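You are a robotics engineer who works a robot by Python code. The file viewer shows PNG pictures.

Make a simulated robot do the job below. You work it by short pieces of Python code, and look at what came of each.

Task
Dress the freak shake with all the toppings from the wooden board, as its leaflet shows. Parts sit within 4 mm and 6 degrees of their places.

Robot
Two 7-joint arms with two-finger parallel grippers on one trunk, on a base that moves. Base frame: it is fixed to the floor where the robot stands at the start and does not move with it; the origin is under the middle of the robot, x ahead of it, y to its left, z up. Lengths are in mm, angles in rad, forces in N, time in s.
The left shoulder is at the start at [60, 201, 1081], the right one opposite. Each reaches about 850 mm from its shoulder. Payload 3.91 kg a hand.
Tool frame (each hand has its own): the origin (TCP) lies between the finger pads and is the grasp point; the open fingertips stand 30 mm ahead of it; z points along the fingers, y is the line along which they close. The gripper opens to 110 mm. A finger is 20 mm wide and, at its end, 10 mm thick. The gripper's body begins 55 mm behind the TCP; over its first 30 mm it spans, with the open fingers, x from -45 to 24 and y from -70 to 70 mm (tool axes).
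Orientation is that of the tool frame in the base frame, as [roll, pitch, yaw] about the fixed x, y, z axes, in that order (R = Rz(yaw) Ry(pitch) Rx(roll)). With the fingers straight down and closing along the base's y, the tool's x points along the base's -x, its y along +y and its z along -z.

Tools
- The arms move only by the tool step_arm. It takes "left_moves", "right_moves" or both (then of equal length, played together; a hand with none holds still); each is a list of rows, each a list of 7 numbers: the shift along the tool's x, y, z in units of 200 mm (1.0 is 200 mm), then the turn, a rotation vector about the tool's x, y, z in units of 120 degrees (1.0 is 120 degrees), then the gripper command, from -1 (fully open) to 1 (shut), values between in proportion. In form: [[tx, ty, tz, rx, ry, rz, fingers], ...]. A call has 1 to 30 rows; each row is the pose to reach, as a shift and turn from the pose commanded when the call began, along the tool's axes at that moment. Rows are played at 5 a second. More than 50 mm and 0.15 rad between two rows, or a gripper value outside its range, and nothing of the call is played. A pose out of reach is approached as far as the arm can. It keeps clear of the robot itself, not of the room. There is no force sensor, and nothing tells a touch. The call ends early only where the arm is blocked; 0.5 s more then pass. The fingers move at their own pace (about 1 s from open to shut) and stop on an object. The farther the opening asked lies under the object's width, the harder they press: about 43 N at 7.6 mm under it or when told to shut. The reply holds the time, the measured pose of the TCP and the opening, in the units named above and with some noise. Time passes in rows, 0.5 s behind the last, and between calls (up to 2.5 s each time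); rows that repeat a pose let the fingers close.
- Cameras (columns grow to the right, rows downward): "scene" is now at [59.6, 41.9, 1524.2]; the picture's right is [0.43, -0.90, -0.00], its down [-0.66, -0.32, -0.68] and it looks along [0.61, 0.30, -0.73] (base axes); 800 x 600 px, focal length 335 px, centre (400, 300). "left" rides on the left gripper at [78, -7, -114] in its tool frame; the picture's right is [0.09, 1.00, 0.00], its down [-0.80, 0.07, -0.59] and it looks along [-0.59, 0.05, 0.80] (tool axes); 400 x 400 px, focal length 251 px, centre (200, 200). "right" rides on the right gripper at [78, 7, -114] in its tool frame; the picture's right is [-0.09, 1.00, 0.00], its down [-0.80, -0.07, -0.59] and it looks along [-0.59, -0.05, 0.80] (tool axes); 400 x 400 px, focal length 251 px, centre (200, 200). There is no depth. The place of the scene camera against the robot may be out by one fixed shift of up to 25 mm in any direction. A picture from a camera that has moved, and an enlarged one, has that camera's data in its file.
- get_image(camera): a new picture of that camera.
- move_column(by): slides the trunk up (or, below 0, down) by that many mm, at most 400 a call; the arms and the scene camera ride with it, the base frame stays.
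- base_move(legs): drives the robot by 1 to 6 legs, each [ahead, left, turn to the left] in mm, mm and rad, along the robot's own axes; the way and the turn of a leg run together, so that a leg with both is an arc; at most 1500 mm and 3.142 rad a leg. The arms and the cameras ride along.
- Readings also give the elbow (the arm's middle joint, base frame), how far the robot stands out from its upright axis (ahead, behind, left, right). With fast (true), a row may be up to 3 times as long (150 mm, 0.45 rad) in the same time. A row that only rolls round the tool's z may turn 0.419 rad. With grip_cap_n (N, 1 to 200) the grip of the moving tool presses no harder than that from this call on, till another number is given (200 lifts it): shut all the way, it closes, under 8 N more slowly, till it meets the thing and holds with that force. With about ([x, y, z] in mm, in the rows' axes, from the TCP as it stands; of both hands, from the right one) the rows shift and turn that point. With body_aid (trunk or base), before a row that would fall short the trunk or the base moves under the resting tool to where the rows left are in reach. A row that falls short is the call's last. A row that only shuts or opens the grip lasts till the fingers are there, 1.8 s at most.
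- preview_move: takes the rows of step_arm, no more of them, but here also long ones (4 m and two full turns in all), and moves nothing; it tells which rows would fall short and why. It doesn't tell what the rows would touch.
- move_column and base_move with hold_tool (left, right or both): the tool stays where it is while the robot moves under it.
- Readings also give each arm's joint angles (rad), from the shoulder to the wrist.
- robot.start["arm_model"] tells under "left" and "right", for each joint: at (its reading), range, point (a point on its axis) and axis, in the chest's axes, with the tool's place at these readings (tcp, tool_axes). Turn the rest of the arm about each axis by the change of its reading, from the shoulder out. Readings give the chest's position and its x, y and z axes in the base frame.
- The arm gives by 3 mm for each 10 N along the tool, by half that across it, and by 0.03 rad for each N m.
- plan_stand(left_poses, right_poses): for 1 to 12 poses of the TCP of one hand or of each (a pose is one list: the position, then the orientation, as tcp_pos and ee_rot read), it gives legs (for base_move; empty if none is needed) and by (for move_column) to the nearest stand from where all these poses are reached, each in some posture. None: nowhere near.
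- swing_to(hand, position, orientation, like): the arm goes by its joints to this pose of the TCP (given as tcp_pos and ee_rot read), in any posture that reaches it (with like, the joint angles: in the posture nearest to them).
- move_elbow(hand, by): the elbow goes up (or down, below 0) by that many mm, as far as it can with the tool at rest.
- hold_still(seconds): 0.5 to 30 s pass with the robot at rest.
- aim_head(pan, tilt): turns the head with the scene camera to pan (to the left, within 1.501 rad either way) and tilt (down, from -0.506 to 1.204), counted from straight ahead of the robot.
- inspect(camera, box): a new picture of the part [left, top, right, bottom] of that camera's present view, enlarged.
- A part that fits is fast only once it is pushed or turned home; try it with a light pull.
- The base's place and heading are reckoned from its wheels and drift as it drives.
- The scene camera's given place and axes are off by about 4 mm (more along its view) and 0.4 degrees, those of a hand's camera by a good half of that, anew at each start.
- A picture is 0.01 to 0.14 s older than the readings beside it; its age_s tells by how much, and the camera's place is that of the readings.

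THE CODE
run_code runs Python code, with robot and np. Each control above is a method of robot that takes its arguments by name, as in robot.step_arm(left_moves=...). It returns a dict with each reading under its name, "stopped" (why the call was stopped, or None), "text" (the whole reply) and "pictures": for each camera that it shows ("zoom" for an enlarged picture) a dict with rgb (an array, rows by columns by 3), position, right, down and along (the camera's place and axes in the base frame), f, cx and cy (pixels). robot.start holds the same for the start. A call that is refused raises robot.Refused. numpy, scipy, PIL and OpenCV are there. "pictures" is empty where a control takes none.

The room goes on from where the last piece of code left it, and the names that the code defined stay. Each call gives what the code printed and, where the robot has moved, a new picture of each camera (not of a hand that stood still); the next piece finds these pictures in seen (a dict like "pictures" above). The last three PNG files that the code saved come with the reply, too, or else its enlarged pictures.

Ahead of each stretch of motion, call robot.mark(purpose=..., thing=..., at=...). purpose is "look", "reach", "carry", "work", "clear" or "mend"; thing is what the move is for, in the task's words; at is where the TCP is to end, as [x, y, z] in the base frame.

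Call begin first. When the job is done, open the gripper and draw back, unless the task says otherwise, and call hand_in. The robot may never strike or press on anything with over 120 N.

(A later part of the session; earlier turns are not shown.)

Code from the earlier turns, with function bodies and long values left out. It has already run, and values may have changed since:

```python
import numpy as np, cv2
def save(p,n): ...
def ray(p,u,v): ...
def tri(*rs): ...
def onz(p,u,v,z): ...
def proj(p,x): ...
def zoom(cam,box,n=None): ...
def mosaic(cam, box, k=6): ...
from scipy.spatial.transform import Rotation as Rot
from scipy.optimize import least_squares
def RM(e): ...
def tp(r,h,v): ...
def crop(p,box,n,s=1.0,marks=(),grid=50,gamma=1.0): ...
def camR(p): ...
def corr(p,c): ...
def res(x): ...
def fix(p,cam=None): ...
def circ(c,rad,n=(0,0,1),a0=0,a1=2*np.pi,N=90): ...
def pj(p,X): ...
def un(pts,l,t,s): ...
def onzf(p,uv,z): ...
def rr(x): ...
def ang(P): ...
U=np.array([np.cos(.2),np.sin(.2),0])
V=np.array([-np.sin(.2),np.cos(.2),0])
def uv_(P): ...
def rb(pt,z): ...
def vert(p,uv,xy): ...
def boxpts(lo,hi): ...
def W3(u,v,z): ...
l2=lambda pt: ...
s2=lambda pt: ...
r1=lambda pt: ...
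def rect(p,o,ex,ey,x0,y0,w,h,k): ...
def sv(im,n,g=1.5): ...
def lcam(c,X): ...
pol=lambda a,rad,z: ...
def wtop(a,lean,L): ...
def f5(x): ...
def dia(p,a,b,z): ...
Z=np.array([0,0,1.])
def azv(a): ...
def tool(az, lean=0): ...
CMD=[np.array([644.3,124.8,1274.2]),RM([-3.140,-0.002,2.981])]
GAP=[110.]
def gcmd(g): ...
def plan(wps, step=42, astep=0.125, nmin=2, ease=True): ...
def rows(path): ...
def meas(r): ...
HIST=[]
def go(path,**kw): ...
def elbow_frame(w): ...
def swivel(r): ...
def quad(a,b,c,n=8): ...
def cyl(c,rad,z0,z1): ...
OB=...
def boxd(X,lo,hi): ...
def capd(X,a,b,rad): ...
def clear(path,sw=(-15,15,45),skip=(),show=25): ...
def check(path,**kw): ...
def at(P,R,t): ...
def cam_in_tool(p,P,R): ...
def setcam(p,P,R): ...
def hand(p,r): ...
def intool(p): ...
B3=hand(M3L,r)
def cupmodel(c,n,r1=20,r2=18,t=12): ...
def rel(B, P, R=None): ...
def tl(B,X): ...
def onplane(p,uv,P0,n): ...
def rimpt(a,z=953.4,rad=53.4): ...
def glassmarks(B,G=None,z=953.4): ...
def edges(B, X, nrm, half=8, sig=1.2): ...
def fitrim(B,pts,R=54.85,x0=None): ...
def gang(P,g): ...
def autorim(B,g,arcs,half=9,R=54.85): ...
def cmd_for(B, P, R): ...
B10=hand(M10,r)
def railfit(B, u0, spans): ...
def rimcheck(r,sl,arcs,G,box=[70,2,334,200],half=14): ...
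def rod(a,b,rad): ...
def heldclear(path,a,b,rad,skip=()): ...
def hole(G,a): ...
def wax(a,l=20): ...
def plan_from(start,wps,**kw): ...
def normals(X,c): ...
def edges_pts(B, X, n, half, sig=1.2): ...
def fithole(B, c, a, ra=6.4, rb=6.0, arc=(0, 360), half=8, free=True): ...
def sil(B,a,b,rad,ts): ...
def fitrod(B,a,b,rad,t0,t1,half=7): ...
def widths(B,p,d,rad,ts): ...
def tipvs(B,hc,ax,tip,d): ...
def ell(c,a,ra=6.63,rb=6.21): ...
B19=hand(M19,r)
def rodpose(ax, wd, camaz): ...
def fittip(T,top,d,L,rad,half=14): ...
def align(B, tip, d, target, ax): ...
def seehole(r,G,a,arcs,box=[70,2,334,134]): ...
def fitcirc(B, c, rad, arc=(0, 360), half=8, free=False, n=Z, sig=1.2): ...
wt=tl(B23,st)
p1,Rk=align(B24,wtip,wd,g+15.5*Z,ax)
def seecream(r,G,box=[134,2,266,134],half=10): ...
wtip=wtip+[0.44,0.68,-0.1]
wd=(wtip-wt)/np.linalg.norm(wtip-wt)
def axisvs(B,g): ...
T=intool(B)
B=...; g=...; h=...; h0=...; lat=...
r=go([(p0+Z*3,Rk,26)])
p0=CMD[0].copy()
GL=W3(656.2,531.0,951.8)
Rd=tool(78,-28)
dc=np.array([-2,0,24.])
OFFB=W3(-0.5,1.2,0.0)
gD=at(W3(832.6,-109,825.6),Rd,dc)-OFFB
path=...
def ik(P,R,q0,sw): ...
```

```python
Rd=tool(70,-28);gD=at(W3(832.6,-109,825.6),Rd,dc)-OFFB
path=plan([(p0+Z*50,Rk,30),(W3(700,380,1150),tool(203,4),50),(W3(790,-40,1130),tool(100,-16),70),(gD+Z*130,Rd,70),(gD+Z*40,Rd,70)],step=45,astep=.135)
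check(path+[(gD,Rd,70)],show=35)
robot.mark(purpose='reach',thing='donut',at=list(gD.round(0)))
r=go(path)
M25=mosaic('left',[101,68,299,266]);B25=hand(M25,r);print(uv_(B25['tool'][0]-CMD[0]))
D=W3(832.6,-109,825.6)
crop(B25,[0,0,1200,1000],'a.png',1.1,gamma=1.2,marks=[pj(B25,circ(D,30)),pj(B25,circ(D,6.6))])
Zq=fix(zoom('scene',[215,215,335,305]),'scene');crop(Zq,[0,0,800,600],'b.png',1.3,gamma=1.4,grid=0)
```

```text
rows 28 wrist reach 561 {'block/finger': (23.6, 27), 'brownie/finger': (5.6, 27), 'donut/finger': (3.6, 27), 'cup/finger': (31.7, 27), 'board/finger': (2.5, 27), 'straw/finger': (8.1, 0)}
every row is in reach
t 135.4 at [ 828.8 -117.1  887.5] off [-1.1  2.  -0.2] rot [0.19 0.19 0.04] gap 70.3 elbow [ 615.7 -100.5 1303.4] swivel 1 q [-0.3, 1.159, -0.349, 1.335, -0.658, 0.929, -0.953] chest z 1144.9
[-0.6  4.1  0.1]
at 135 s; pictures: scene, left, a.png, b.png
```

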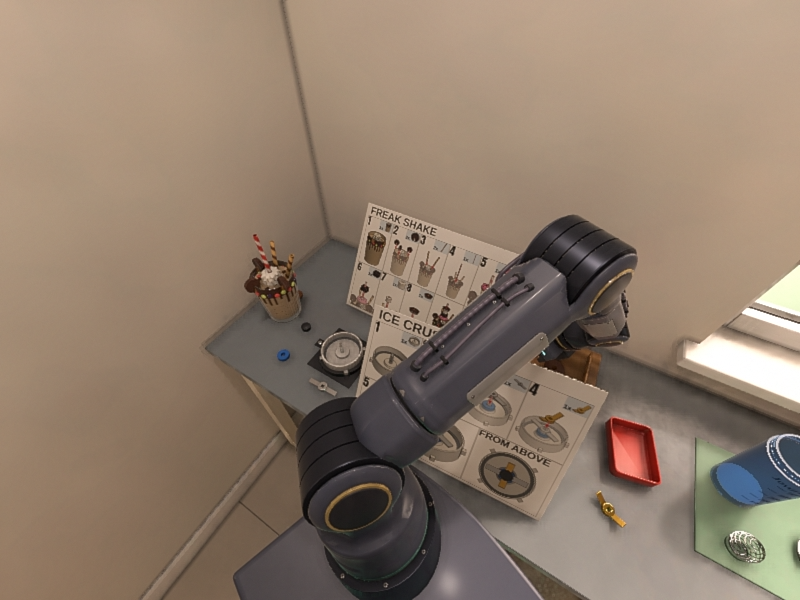

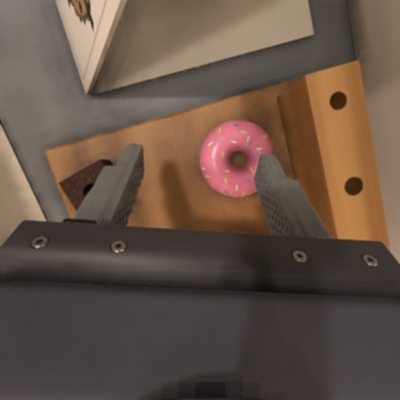

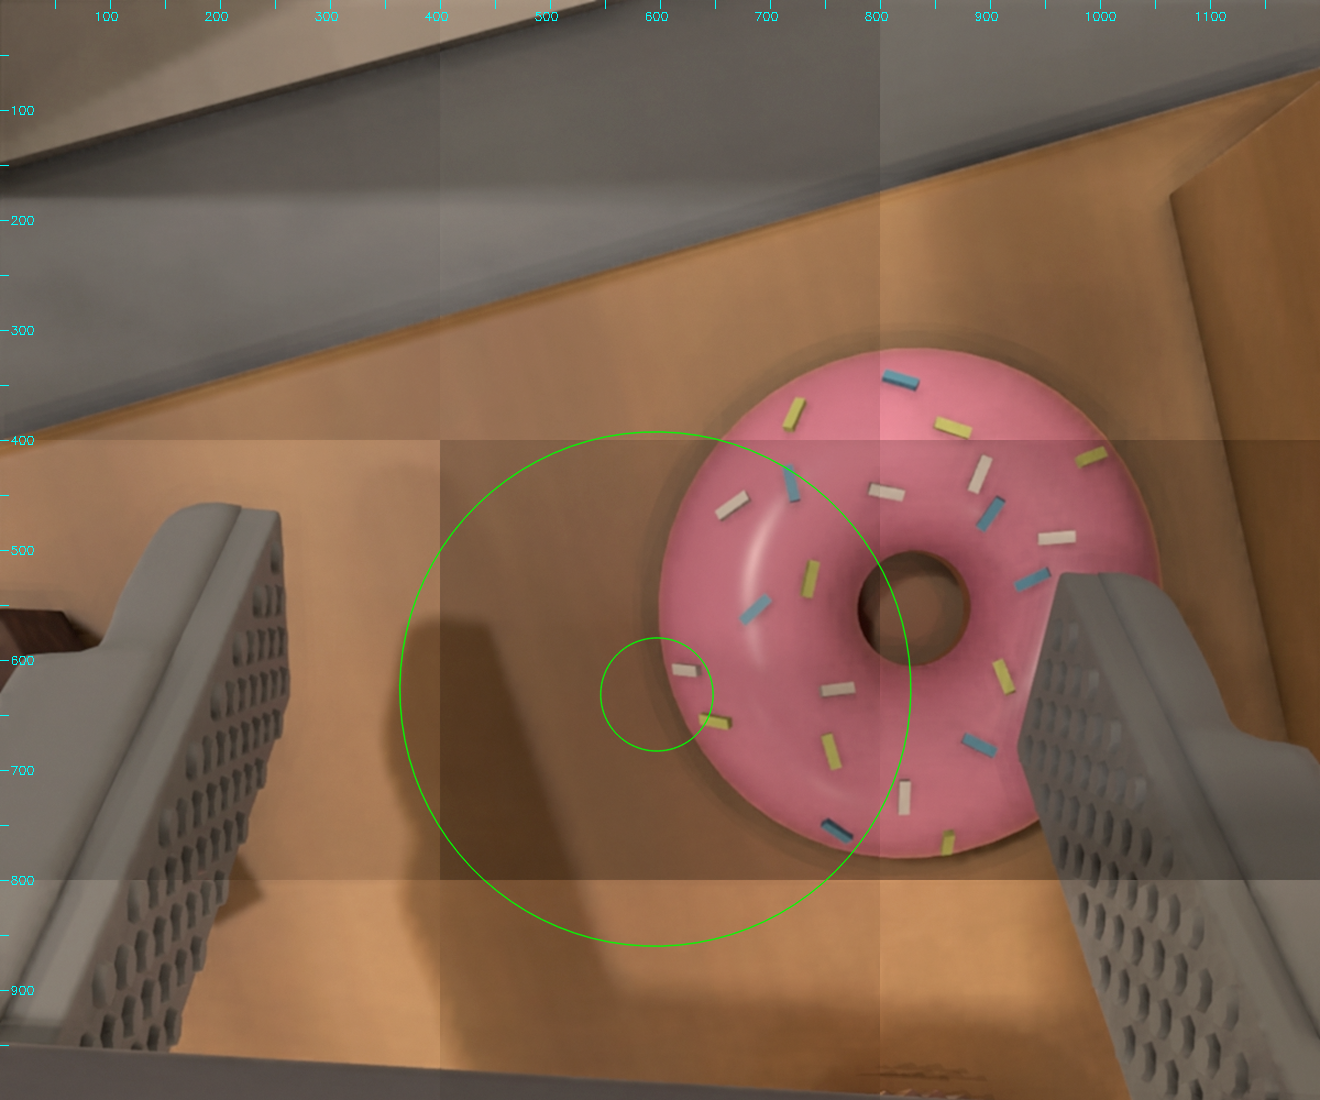

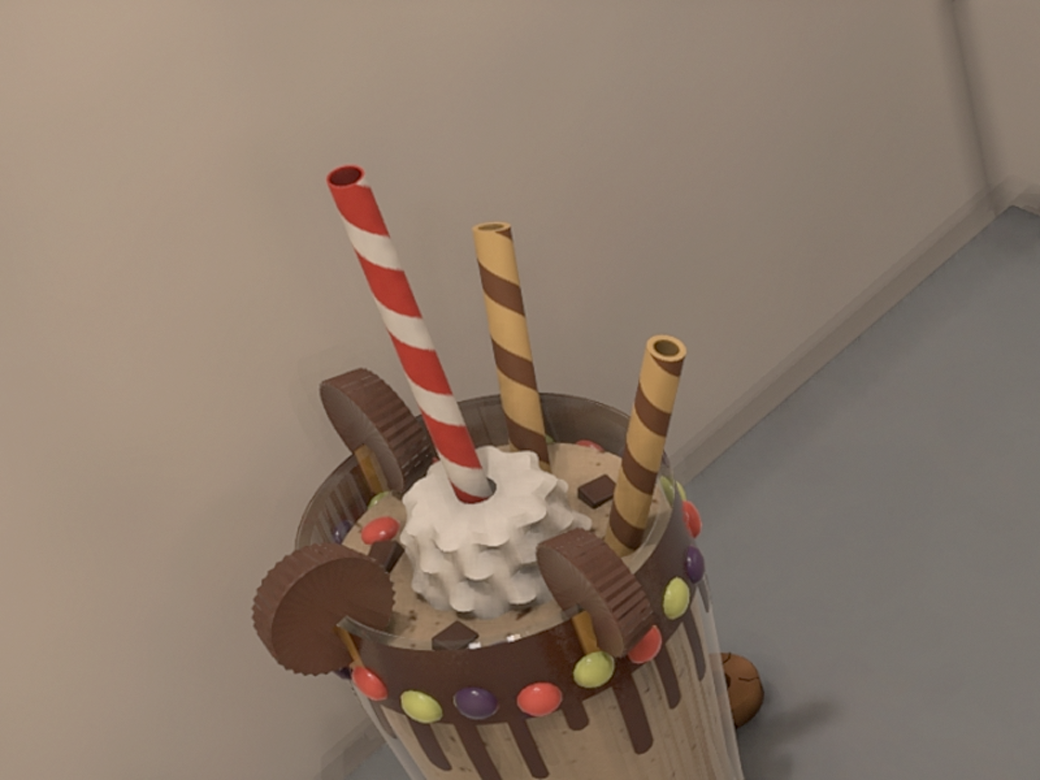

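```python
M25b=mosaic('left',[2,2,398,266]);B25b=hand(M25b,r)
mk=[pj(B25b,[W3(u,v,814) for u,v in[(714,-291),(950,-291),(950,-62),(714,-62),(714,-291)]]),pj(B25b,[W3(u,v,864) for u,v in[(908,-222),(942.5,-222),(942.5,-72.4),(908,-72.4),(908,-222)]]),pj(B25b,[W3(908,-222,814),W3(908,-72.5,814)]),
 pj(B25b,[W3(u,v,836) for u,v in[(738.1,-126),(731.3,-92.1),(765.1,-83.7),(773.2,-118.1),(738.1,-126)]]),pj(B25b,circ(D,30)),pj(B25b,circ(W3(924.5,-90.5,864),5.8)),pj(B25b,circ(W3(924.2,-146.5,864),6.2))]
crop(B25b,[0,0,2400,1500],'a.png',0.62,gamma=1.2,marks=mk)
print('donut now',uv_(onzf(B25,un((913,608),0,0,1.1),825.6)))
for n,Bx in[('B10',B10),('B3',B3)]: print(n,proj(Bx,D))
crop(B19,[300,0,800,400],'b.png',1,marks=[pj(B19,circ(D,30))])
print(HIST[-1][2]['text'])
```

```text
donut now [ 864.2 -107.3  825.6]
B10 [ 575.61  1115.944]
B3 [ 286.721 1140.449]
time: 135.4
left_tcp_pos: [835.5, 49.9, 887.5]
left_ee_rot: [-3.138, -0.492, 1.421]
left_finger_gap: 70.3
left_joint angles: [-0.3, 1.159, -0.349, 1.335, -0.658, 0.929, -0.953]
left_elbow: [623.4, 23.8, 1303.4]
right_tcp_pos: [569.7, -536.8, 1216.7]
right_ee_rot: [3.14, -0.005, 2.979]
right_finger_gap: 109.9
right_joint angles: [-0.021, 0.093, -0.323, 1.508, -0.307, 1.447, -0.274]
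right_elbow: [287.2, -409.5, 1458.4]
left joints allow a turn about the tool's z of: [2.269, -4.887]
trunk travel left (down, up): [-589.0, 1.0]
robot x, y, heading: [248.5, -80.4, -0.158]
stands out: [617.0, 287.0, 289.0, 471.0]
chest position: [250.7, -79.0, 1144.9]
chest axes: [[0.9872, -0.1594, -0.002], [0.1594, 0.9872, 0.0007], [0.0019, -0.001, 1.0]]
head pan, tilt: [0.888, 0.85]
at 135 s; pictures: a.png, b.png
```

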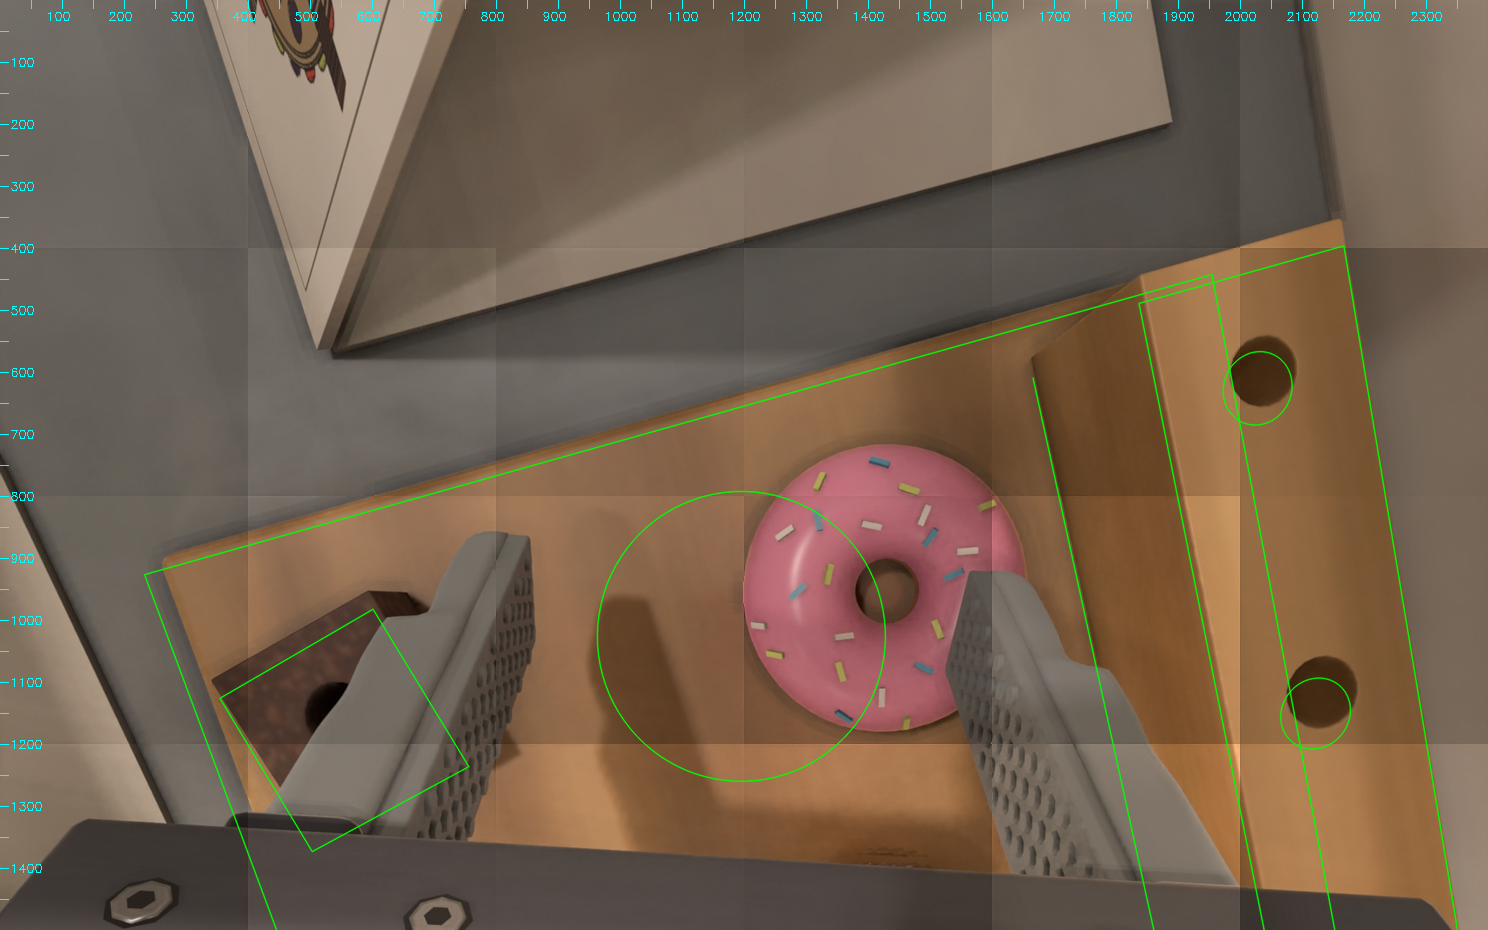

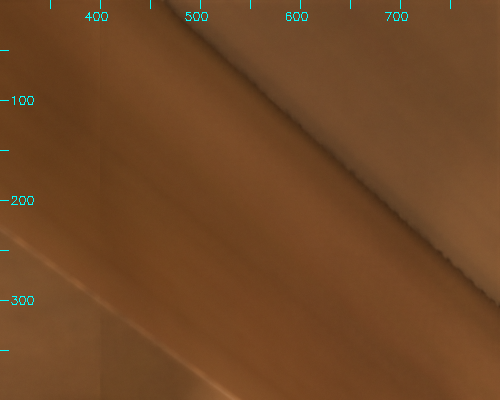

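```python
D=W3(863.8,-110.0,825.5)
OB['donut']=cyl(uv_(D)[:2],30,823,828);OB['block']=np.vstack([quad((908,-222,864),(943,-222,864),(908,-72,864),4),quad((908,-222,814),(908,-72,814),(908,-222,864),4)])
for az in(15,25,35):
    Rd=tool(az,-28);gD=at(D,Rd,dc)-W3(-0.5,1.5,0)
    path=plan([((CMD[0]+gD+Z*35)/2+Z*8,tool((az+70)/2,-28),70),(gD+Z*35,Rd,70)],step=25)
    print(az);clear(path+[(gD,Rd,70)],show=40,sw=(-10,5,20));print(ik(gD,Rd,[-.2,1.1,-.2,1.2,-.5,1,-1.7],5))
```

```text
15
rows 11 wrist reach 511 {'ice/arm-10': (29.3, 10), 'ice/arm5': (36.6, 10), 'leaf/finger': (34.3, 9), 'leaf/body': (27.0, 10), 'block/finger': (17.5, 7), 'brownie/finger': (28.2, 0), 'donut/finger': (3.4, 10), 'cup/finger': (10.0, 10), 'board/finger': (2.5, 10)}
[-0.17  1.11 -0.3   1.57 -1.37  0.38 -1.22]
25
rows 9 wrist reach 511 {'ice/arm-10': (31.0, 8), 'ice/arm5': (38.9, 8), 'leaf/finger': (37.4, 4), 'leaf/body': (32.8, 8), 'block/finger': (12.1, 7), 'brownie/finger': (28.6, 0), 'donut/finger': (3.5, 8), 'cup/finger': (16.0, 8), 'board/finger': (2.4, 8)}
[-0.19  1.14 -0.29  1.52 -1.21  0.48 -1.2 ]
35
rows 8 wrist reach 512 {'ice/arm-10': (34.5, 7), 'leaf/finger': (39.9, 4), 'block/finger': (6.5, 7), 'brownie/finger': (28.8, 0), 'donut/finger': (3.5, 7), 'cup/finger': (23.8, 7), 'board/finger': (2.5, 7)}
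[-0.2   1.17 -0.29  1.45 -1.07  0.58 -1.17]
at 135 s; pictures: none, as the robot has not moved
```

```python
Rd=tool(25,-28);gD=at(D,Rd,dc)-W3(-0.5,1.5,0)
path=plan([((CMD[0]+gD+Z*28)/2+Z*8,tool(47,-28),70),(gD+Z*28,Rd,70)],step=25)
robot.mark(purpose='reach',thing='donut',at=list(gD.round(0)))
r=go(path)
M26=mosaic('left',[101,68,299,266]);B26=hand(M26,r);print(uv_(B26['tool'][0]-CMD[0]))
crop(B26,[0,0,1200,1000],'a.png',1.1,gamma=1.2,marks=[pj(B26,circ(D,30)),pj(B26,circ(D,6.6)),pj(B26,[W3(908,-222,814),W3(908,-72.5,814),W3(908,-72.5,864),W3(908,-222,864)])])
```

```text
t 137.5 at [ 854.3 -112.7  876. ] off [-1.3  2.8  0.4] rot [-0.12 -0.04  0.17] gap 70.3 elbow [ 617.9  -77.5 1324.4] swivel 1 q [-0.262, 1.077, -0.375, 1.559, -1.061, 0.443, -1.325] chest z 1144.9
[0.1 4.1 0.8]
at 138 s; pictures: scene, left, a.png
```

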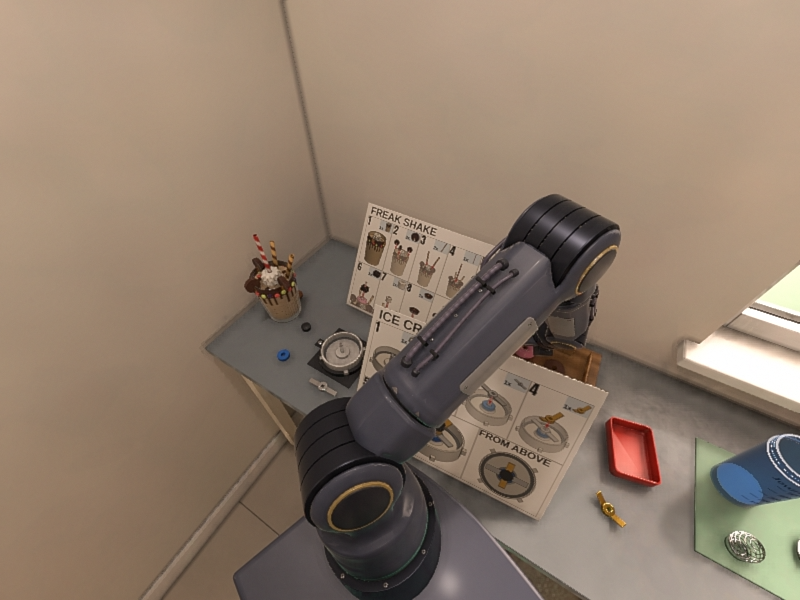

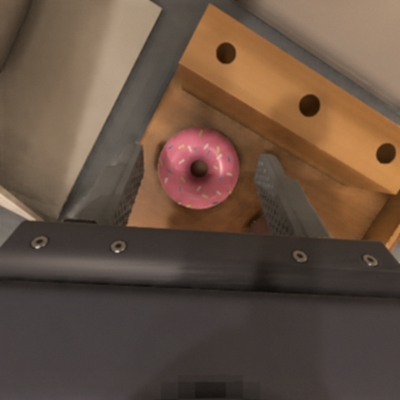

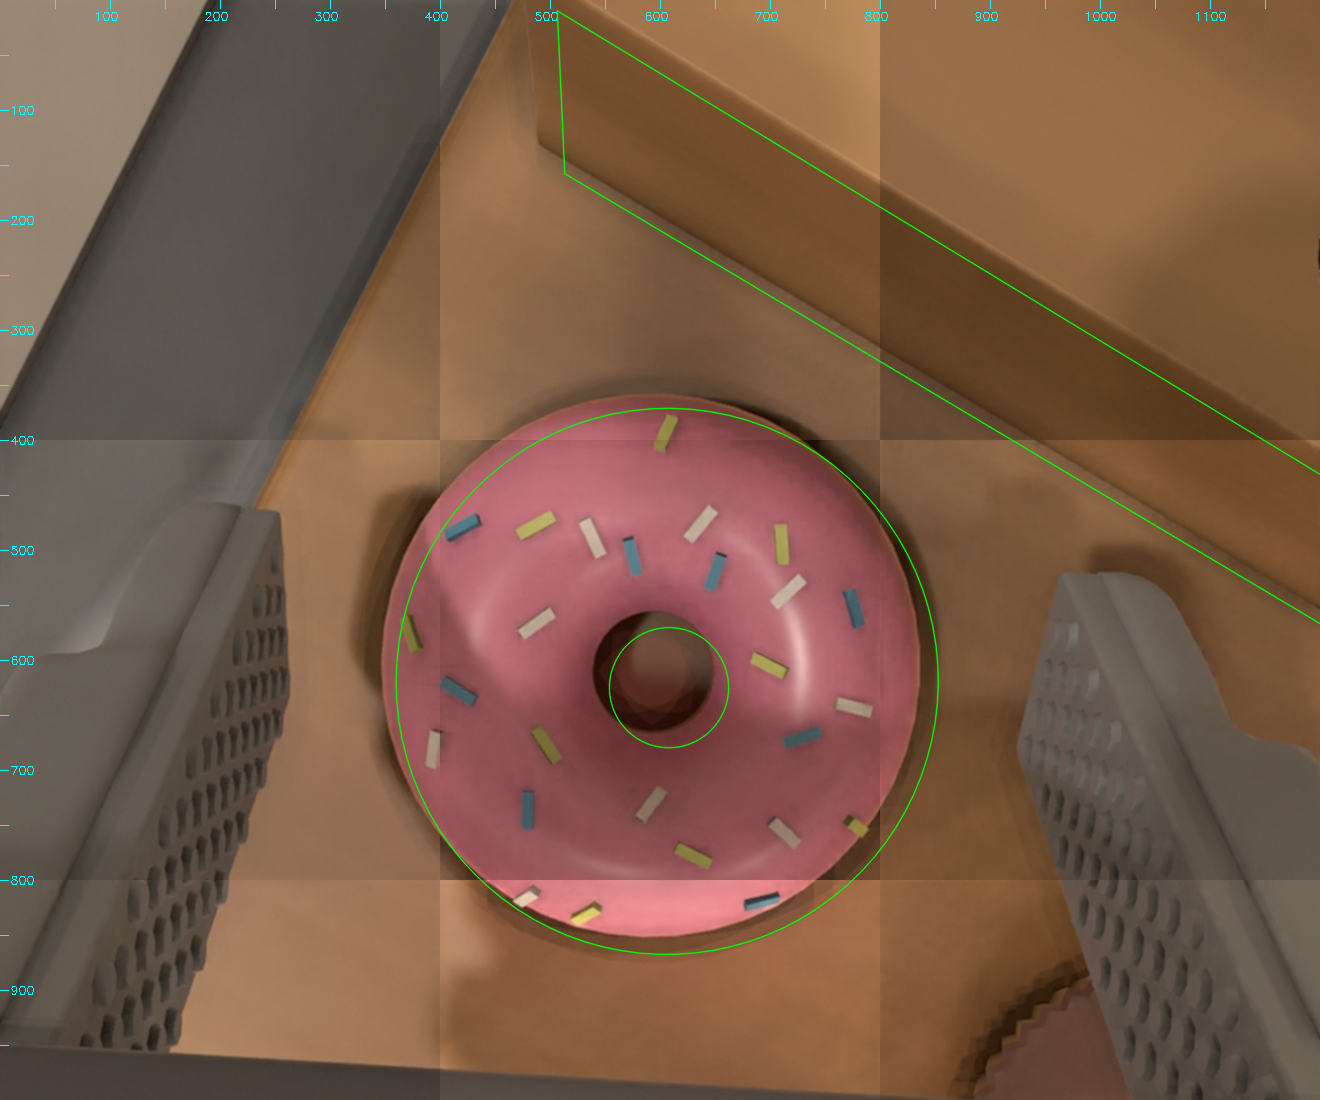

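```python
Dm,rad,e=fitcirc(B26,onzf(B26,un((653,671),0,0,1.1),825.5),6.6,half=5,free=True);print(uv_(Dm),rad,e)
gD=rel(B26,at(Dm,Rd,dc))
r=go(plan([(gD,Rd,70)],step=14))
M27=mosaic('left',[134,101,266,233]);B27=hand(M27,r)
Dn,rad,e=fitcirc(B27,Dm,6.6,half=25,free=True);print('donut in tool',tl(B27,Dn),rad,e,uv_(B27['tool'][0]))
if abs(tl(B27,Dn)[0]-dc[0])<2.5:
    r=go([(gD,Rd,0)],grip_cap_n=12)
    M28=mosaic('left',[134,101,266,233]);B28=hand(M28,r);T28=intool(M28)
    Dn=B28['tool'][0]+B28['tool'][1]@(tl(B27,Dn)*[1,0,1]);Dn[2]=825.5
    Dn,rad,e=fitcirc(B28,Dn,6.6,half=10,free=True);print('held',tl(B28,Dn),rad,e)
    crop(B28,[0,0,800,800],'a.png',1.4,gamma=1.2,marks=[pj(B28,circ(Dn,29.8)),pj(B28,circ(Dn,6.6))])
```

```text
[ 864.6 -107.6  825.5] 6.63 0.06
t 138.6 at [ 855.6 -115.4  848.1] off [-0.2  0.3  1.3] rot [-0.07 -0.04  0.07] gap 70.3 elbow [ 624.   -90.8 1302.4] swivel -1 q [-0.258, 1.155, -0.401, 1.525, -1.082, 0.4, -1.272] chest z 1144.9
donut in tool [-3.224 -0.821 24.645] 6.67 0.051 [ 856.3 -113.5  848.8]
t 140.2 at [ 855.9 -115.2  848.6] off [0.  0.5 1.8] rot [ 0.14 -0.1   0.12] gap 57.9 elbow [ 627.3  -86.7 1300.6] swivel 1 q [-0.257, 1.154, -0.396, 1.522, -1.079, 0.408, -1.279] chest z 1144.9
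held [-3.022  0.269 24.518] 6.67 0.052
at 140 s; pictures: scene, left, a.png
```

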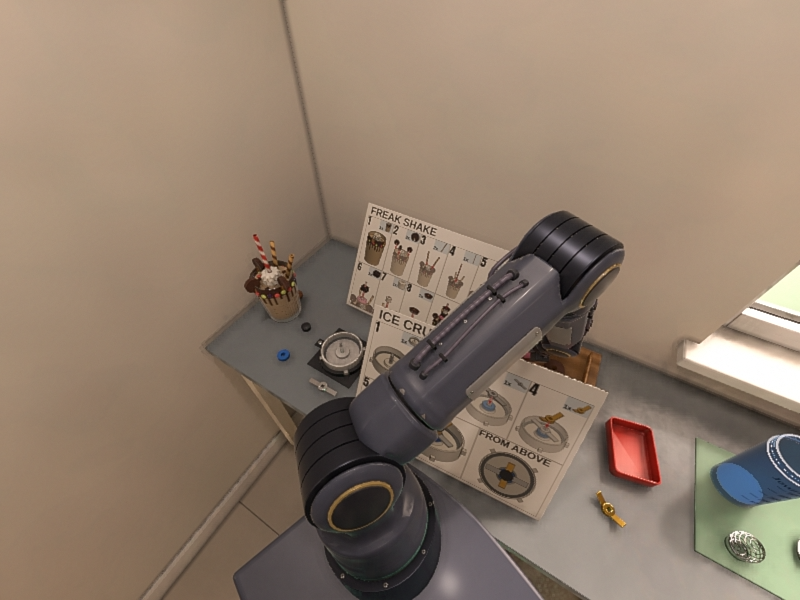

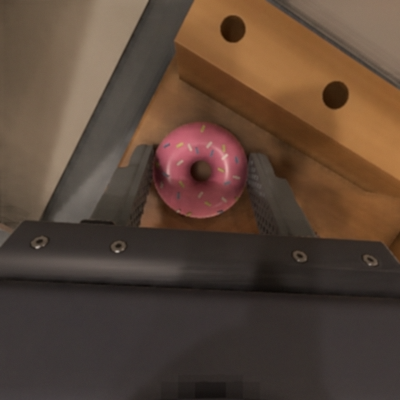

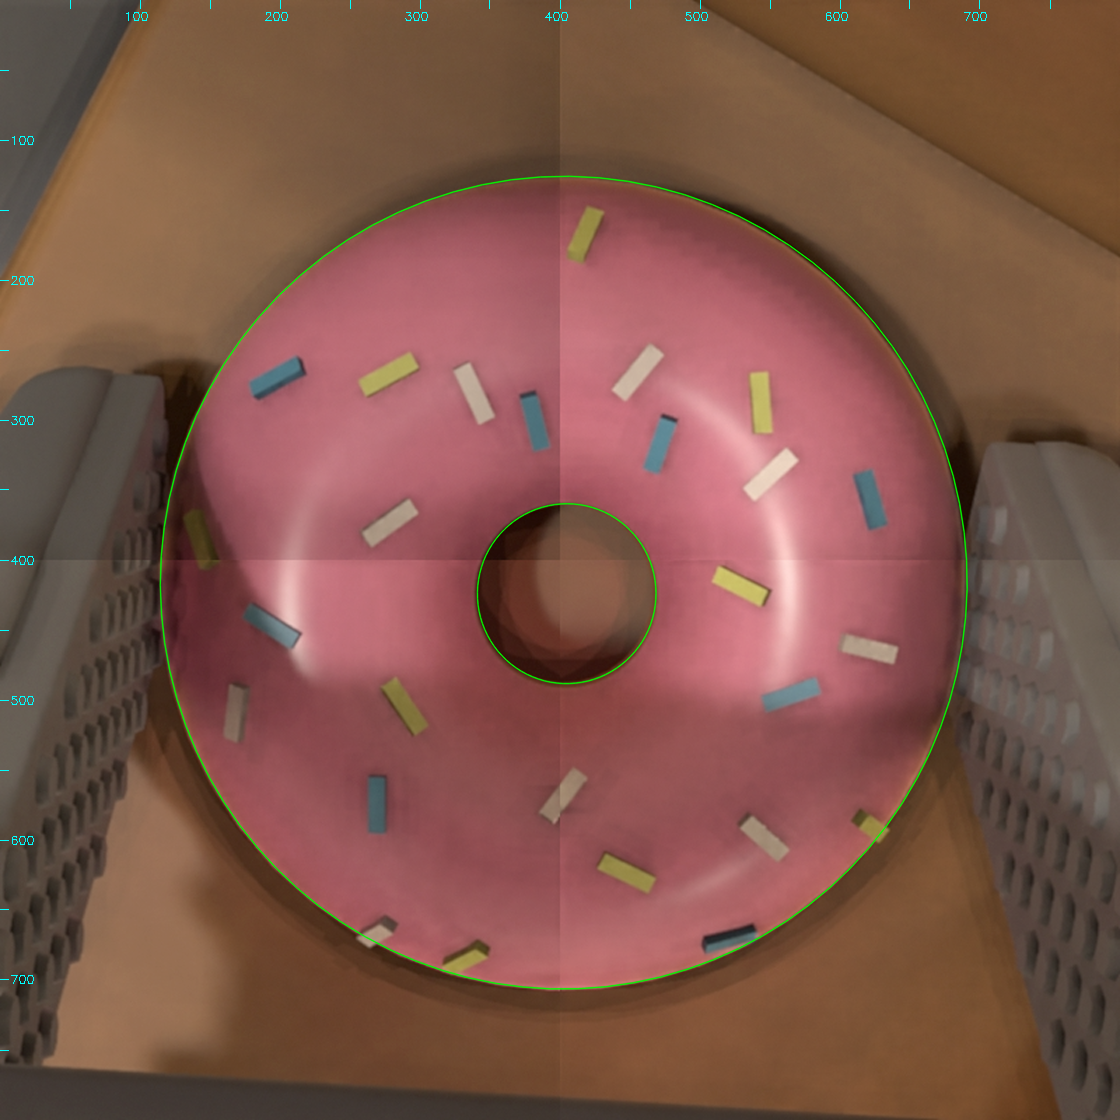

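```python
dc=tl(B28,Dn);dn=B28['tool'][1].T@Z
def headglass():
    S=fix(mosaic('scene',[215,215,347,314]));x=GL-W3(3.5,3,0)
    A=np.concatenate([np.arange(a,b,2.) for a,b in[(-25,15),(45,62),(105,140),(195,235)]])
    for half in(12,4):
        X=pj(S,[x+54.85*azv(a) for a in A]);X2=pj(S,[x+54.85*azv(a+.1) for a in A]);t=X2-X;n=np.c_[t[:,1],-t[:,0]];n/=np.linalg.norm(n,axis=1)[:,None]
        E=edges_pts(S,X,n,half);s=least_squares(lambda y:[np.linalg.norm(onzf(S,e[:2],GL[2])[:2]-y)-54.85 for e in E],x[:2],loss='cauchy',f_scale=.2);x=np.r_[s.x,GL[2]]
    print('head shift',uv_(GL-x),np.median(abs(s.fun)).round(2));S['position']=S['position']+GL-x;return S
S=headglass();ST=GL+124.5*Z
c=proj(S,ST);crop(S,[c[0]-60,c[1]-60,c[0]+300,c[1]+400],'a.png',2.5,gamma=1.3,marks=[pj(S,circ(ST,4.9)),pj(S,circ(GL,54.85)),pj(S,circ(GL+10.5*Z,5.8))],grid=10)
S2,rad,e=fitcirc(S,ST,4.9,half=4);print(uv_(S2),e)
del OB['donut']
Rg=tool(90,-28);OFFG=W3(-0.5,1.5,1.0);tgt=at(ST,Rg,dc)-OFFG;g0=CMD[0].copy()
path=plan([(g0+Z*45,Rd,0),(W3(830,-100,1060),tool(35,-28),0),(W3(770,60,1150),tool(55,-28),0),(W3(680,400,1175),tool(85,-28),0),(tgt+Z*50-V*6,Rg,0)],step=43)[:-1]+[(tgt+Z*k,Rg,0) for k in(40,28,22)]
check(path,show=30);heldclear(path,dc,dc+[0,.1,0],32)
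```

```text
head shift [2.5 1.3 0. ] 0.23
[ 656.4  534.2 1076.3] 0.755
rows 25 wrist reach 518 {'block/finger': (24.7, 0), 'board/finger': (13.0, 0), 'straw/finger': (12.5, 24)}
every row is in reach
held {'block': (12.0, 0), 'cup': (28.4, 0), 'board': (0.5, 0), 'straw': (-11.4, 24)}
at 140 s; pictures: scene, a.png
```

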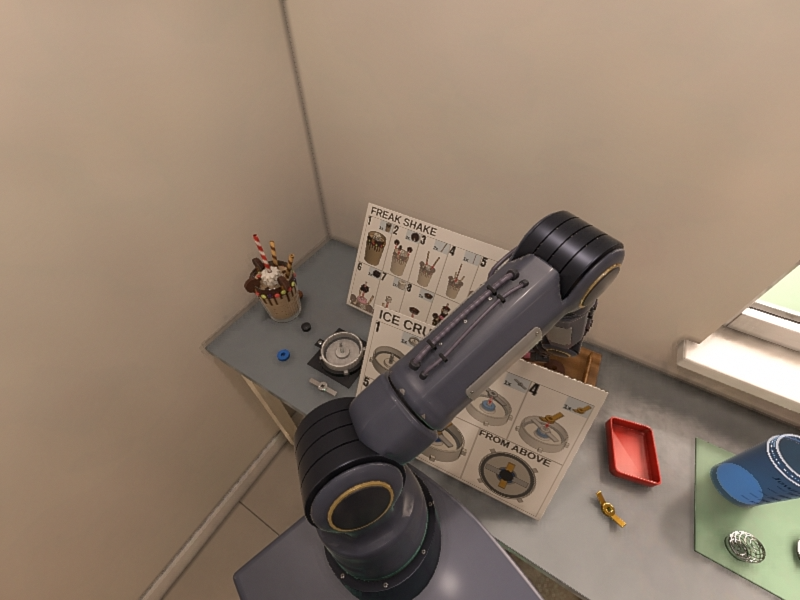

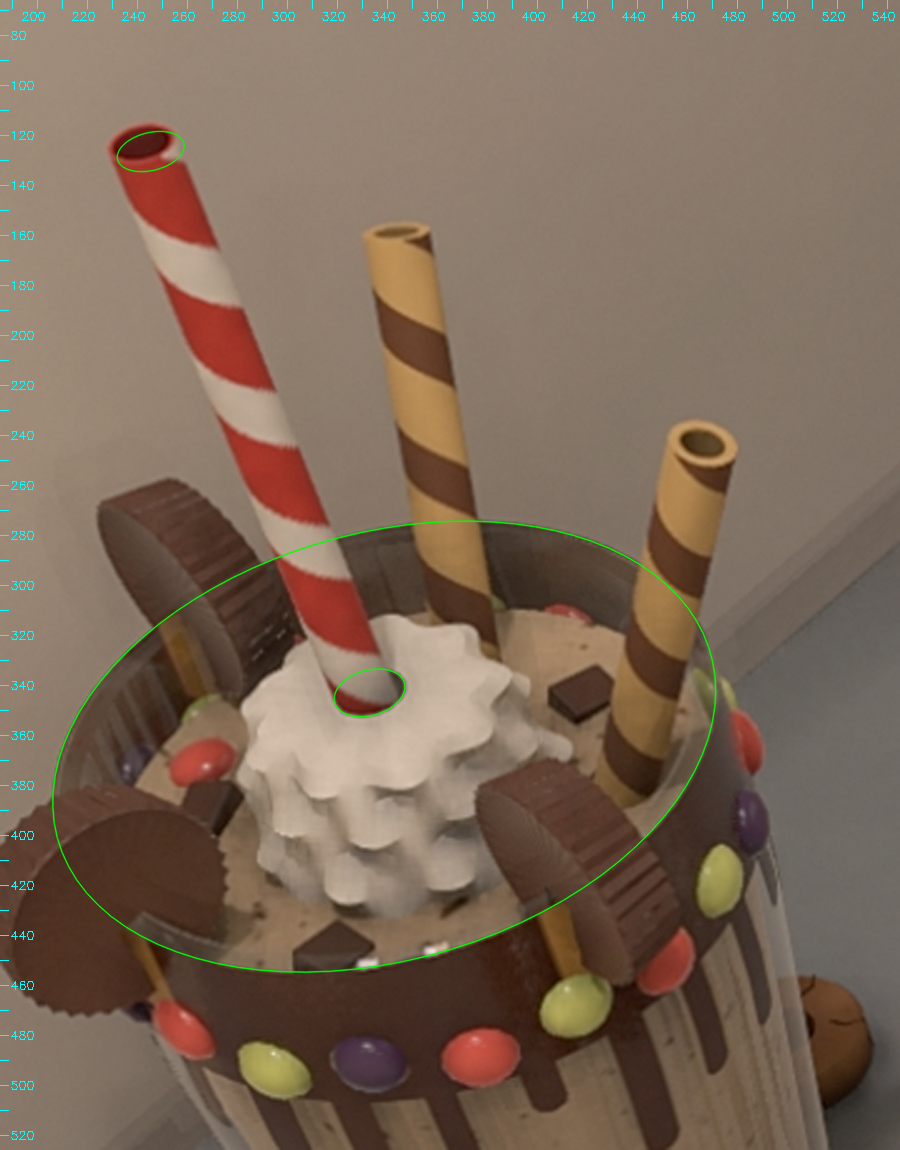

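```python
ST=W3(656.0,532.4,1076.5);tgt=at(ST,Rg,dc)-OFFG
path=plan([(g0+Z*45,Rd,0),(W3(830,-100,1060),tool(35,-28),0),(W3(770,60,1150),tool(55,-28),0),(W3(680,400,1175),tool(85,-28),0),(tgt+Z*50-V*6,Rg,0)],step=43)[:-1]+[(tgt+Z*k,Rg,0) for k in(40,28,22)]
robot.mark(purpose='carry',thing='donut down over the straw',at=list((tgt-Z*91).round(0)))
r=go(path)
M29=mosaic('left',[101,68,299,266]);B29=hand(M29,r);T29=intool(M29);print(uv_(B29['tool'][0]-CMD[0]))
crop(B29,[100,100,1100,1000],'a.png',1.3,gamma=1.2,marks=[pj(T29,circ(dc,29.8,dn)),pj(T29,circ(dc,6.65,dn)),pj(B29,circ(ST,4.9)),pj(B29,circ(GL,54.85))])
Zq=fix(zoom('scene',[200,190,320,280]),'scene');crop(Zq,[0,0,800,600],'b.png',1.3,gamma=1.4,grid=0)
```

```text
t 146.3 at [ 654.7  524.  1121.3] off [-1.5  1.9  0.7] rot [-0.17  0.07  0.04] gap 57.9 elbow [ 509.1  173.  1413.2] swivel -12 q [0.651, 0.377, -0.81, 1.323, -0.105, 0.796, -2.456] chest z 1144.1
[-1.4  3.1  1. ]
at 146 s; pictures: scene, left, a.png, b.png
```

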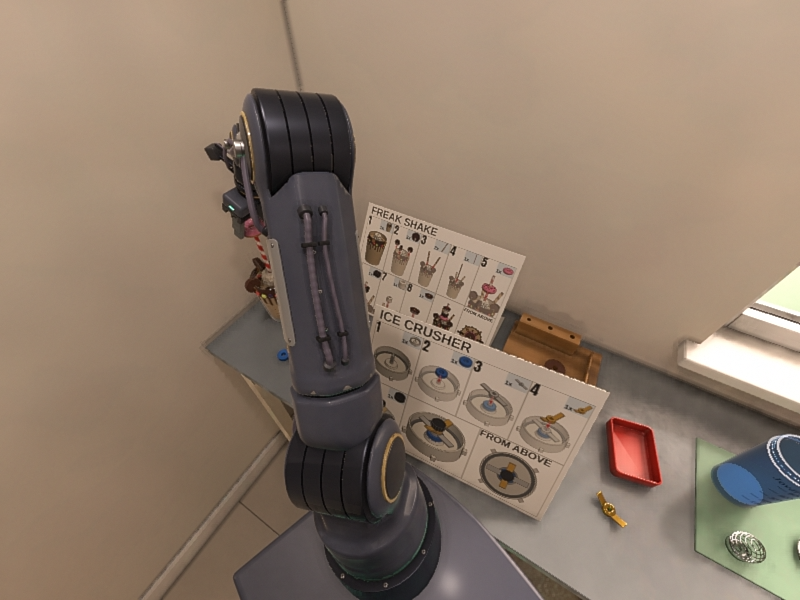

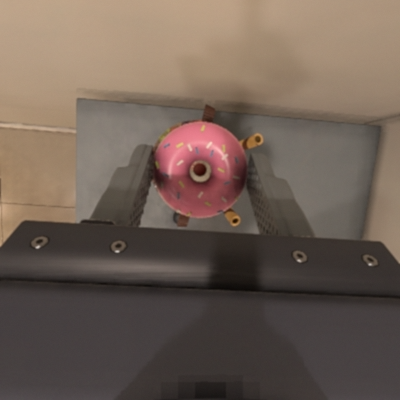

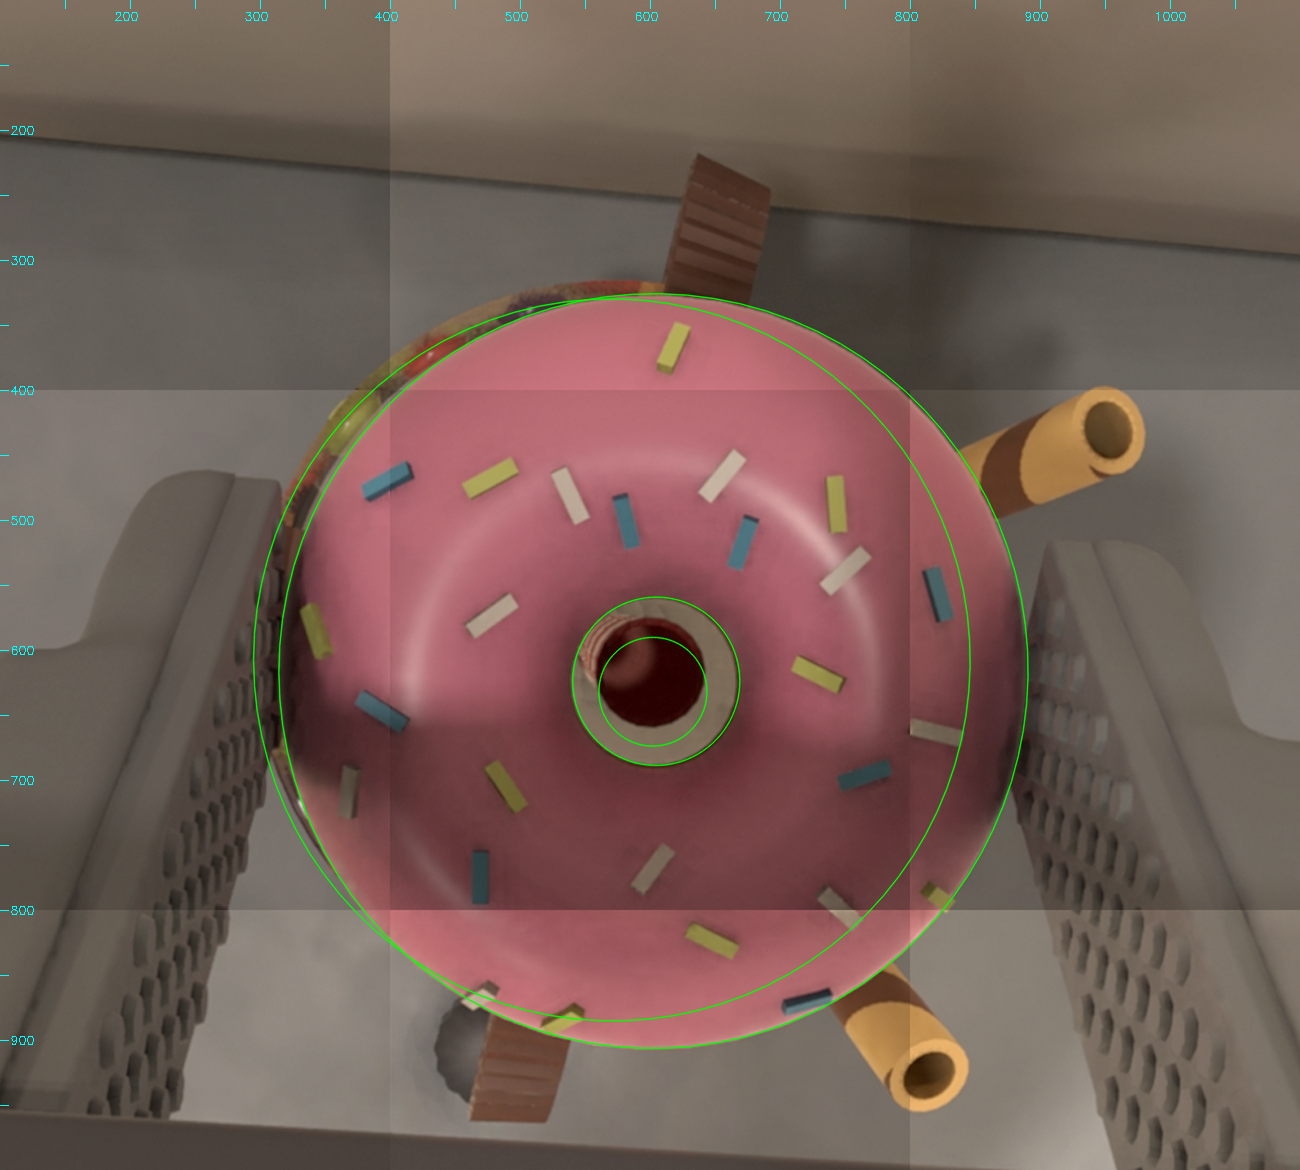

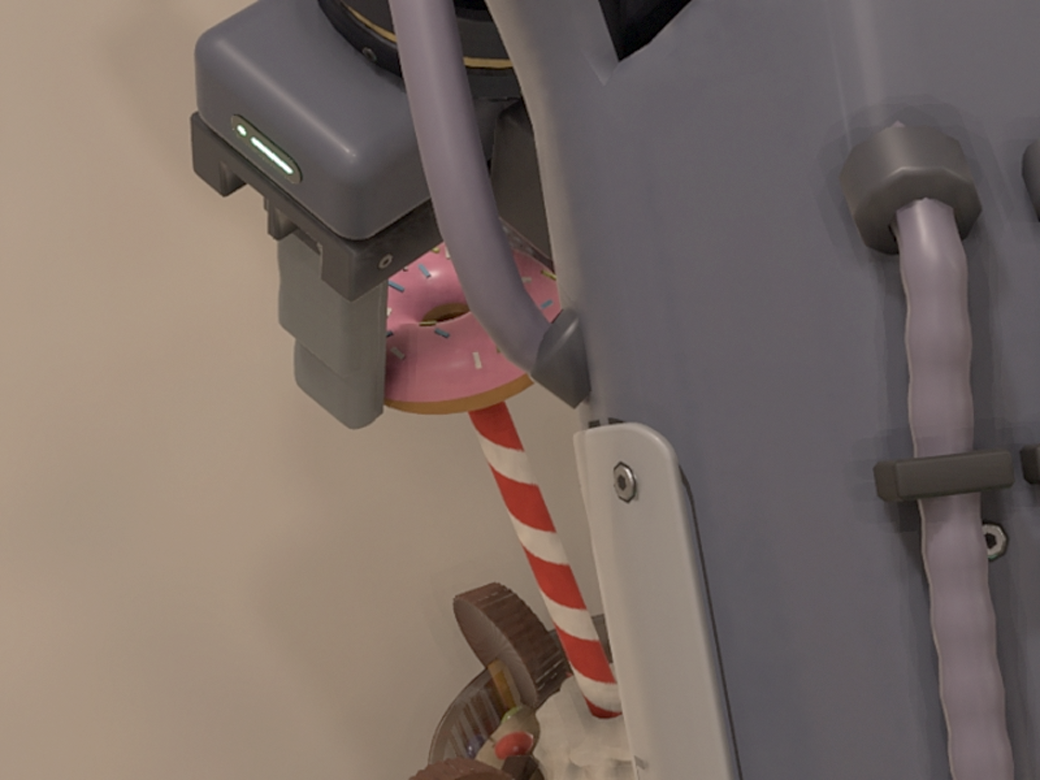

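```python
def ringvs(B,c,guess,half=6,arc=(0,360),dz=0):
    s,rad,e=fitcirc(B,guess,4.88,half=half,arc=arc);P,R=B['tool'];d=P+R@c-s;print('ring - straw top',uv_(d*10)/10,'fit',e);return s,d
s,d=ringvs(B29,dc,onzf(B29,(600,617),1076.5));Rk=CMD[1].copy()
p0=CMD[0]-d*[1,1,0]*.7
r=go([(p0-Z*(d[2]-k),Rk,0) for k in(16,9,1,-8,-18)])
B=hand(mosaic('left',[167,134,233,200]),r);T=intool(B)
P,R=B['tool'];gs=P+R@dc;gs[2]=1076.5
s,d=ringvs(B,dc,gs,half=16)
crop(B,[0,0,400,400],'a.png',2.5,gamma=1.2,marks=[pj(T,circ(dc,6.65,dn)),pj(B,circ(s,4.9))])
```

```text
ring - straw top [-0.53 -0.16 21.97] fit 0.027
t 147.8 at [ 656.5  523.4 1081.5] off [-0.1  1.2  0.9] rot [-0.17  0.07  0.04] gap 57.9 elbow [ 523.9  179.2 1400.4] swivel -14 q [0.686, 0.433, -0.785, 1.372, -0.084, 0.7, -2.44] chest z 1144.1
ring - straw top [  0.4   -0.02 -17.29] fit 0.12
at 148 s; pictures: scene, left, a.png
```

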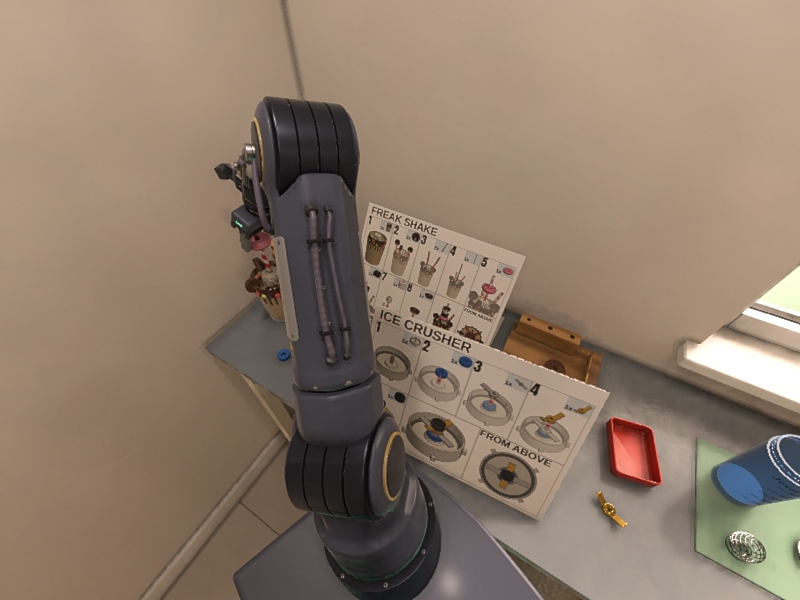

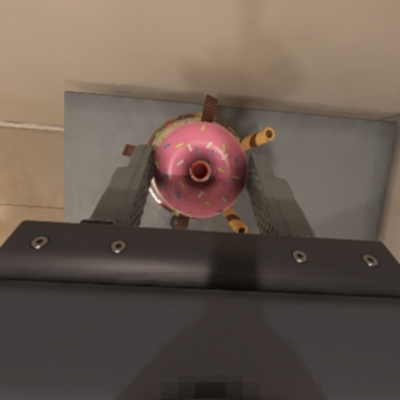

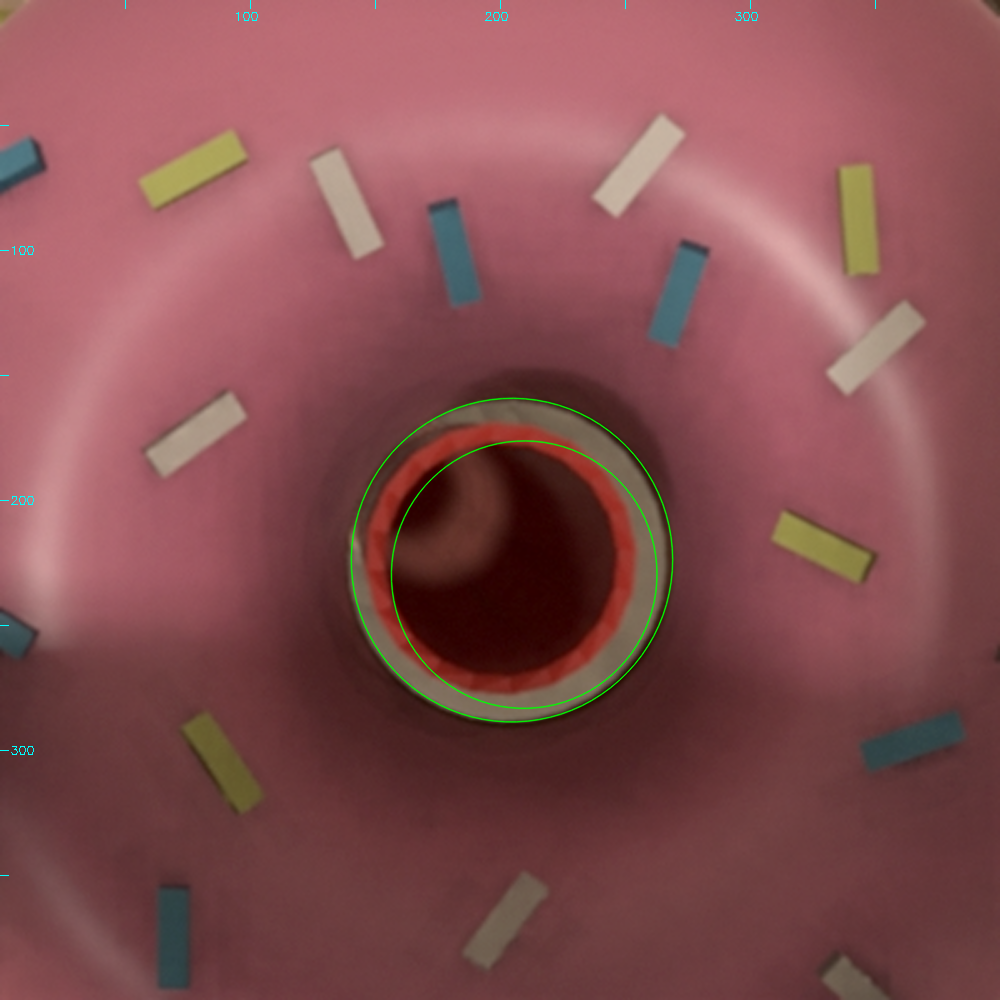

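```python
P,R=B['tool'];zc=(P+R@dc)[2];p0=CMD[0]-U*1.0-V*0.2
r=go([(p0-Z*(zc-k),Rk,0) for k in(1049,1034,1018,1003,992,986,983.5)])
B=hand(mosaic('left',[70,68,334,266]),r);T=intool(B);P,R=B['tool'];print('donut',uv_(P+R@dc))
crop(B,[0,0,1600,1100],'a.png',.9,gamma=1.2,marks=[pj(T,circ(dc,29.8,dn)),pj(B,circ(GL,54.85))])
Zq=fix(zoom('scene',[215,225,311,297]),'scene');crop(Zq,[0,0,800,600],'b.png',1.3,gamma=1.4,grid=0)
```

```text
t 149.6 at [ 655.3  522.9 1007.6] off [-0.3  1.   2.7] rot [-0.11 -0.04  0.14] gap 57.9 elbow [ 551.2  197.6 1371.4] swivel -16 q [0.768, 0.555, -0.723, 1.436, -0.042, 0.52, -2.423] chest z 1144.1
donut [655.6 532.6 984.1]
at 150 s; pictures: scene, left, a.png, b.png
```

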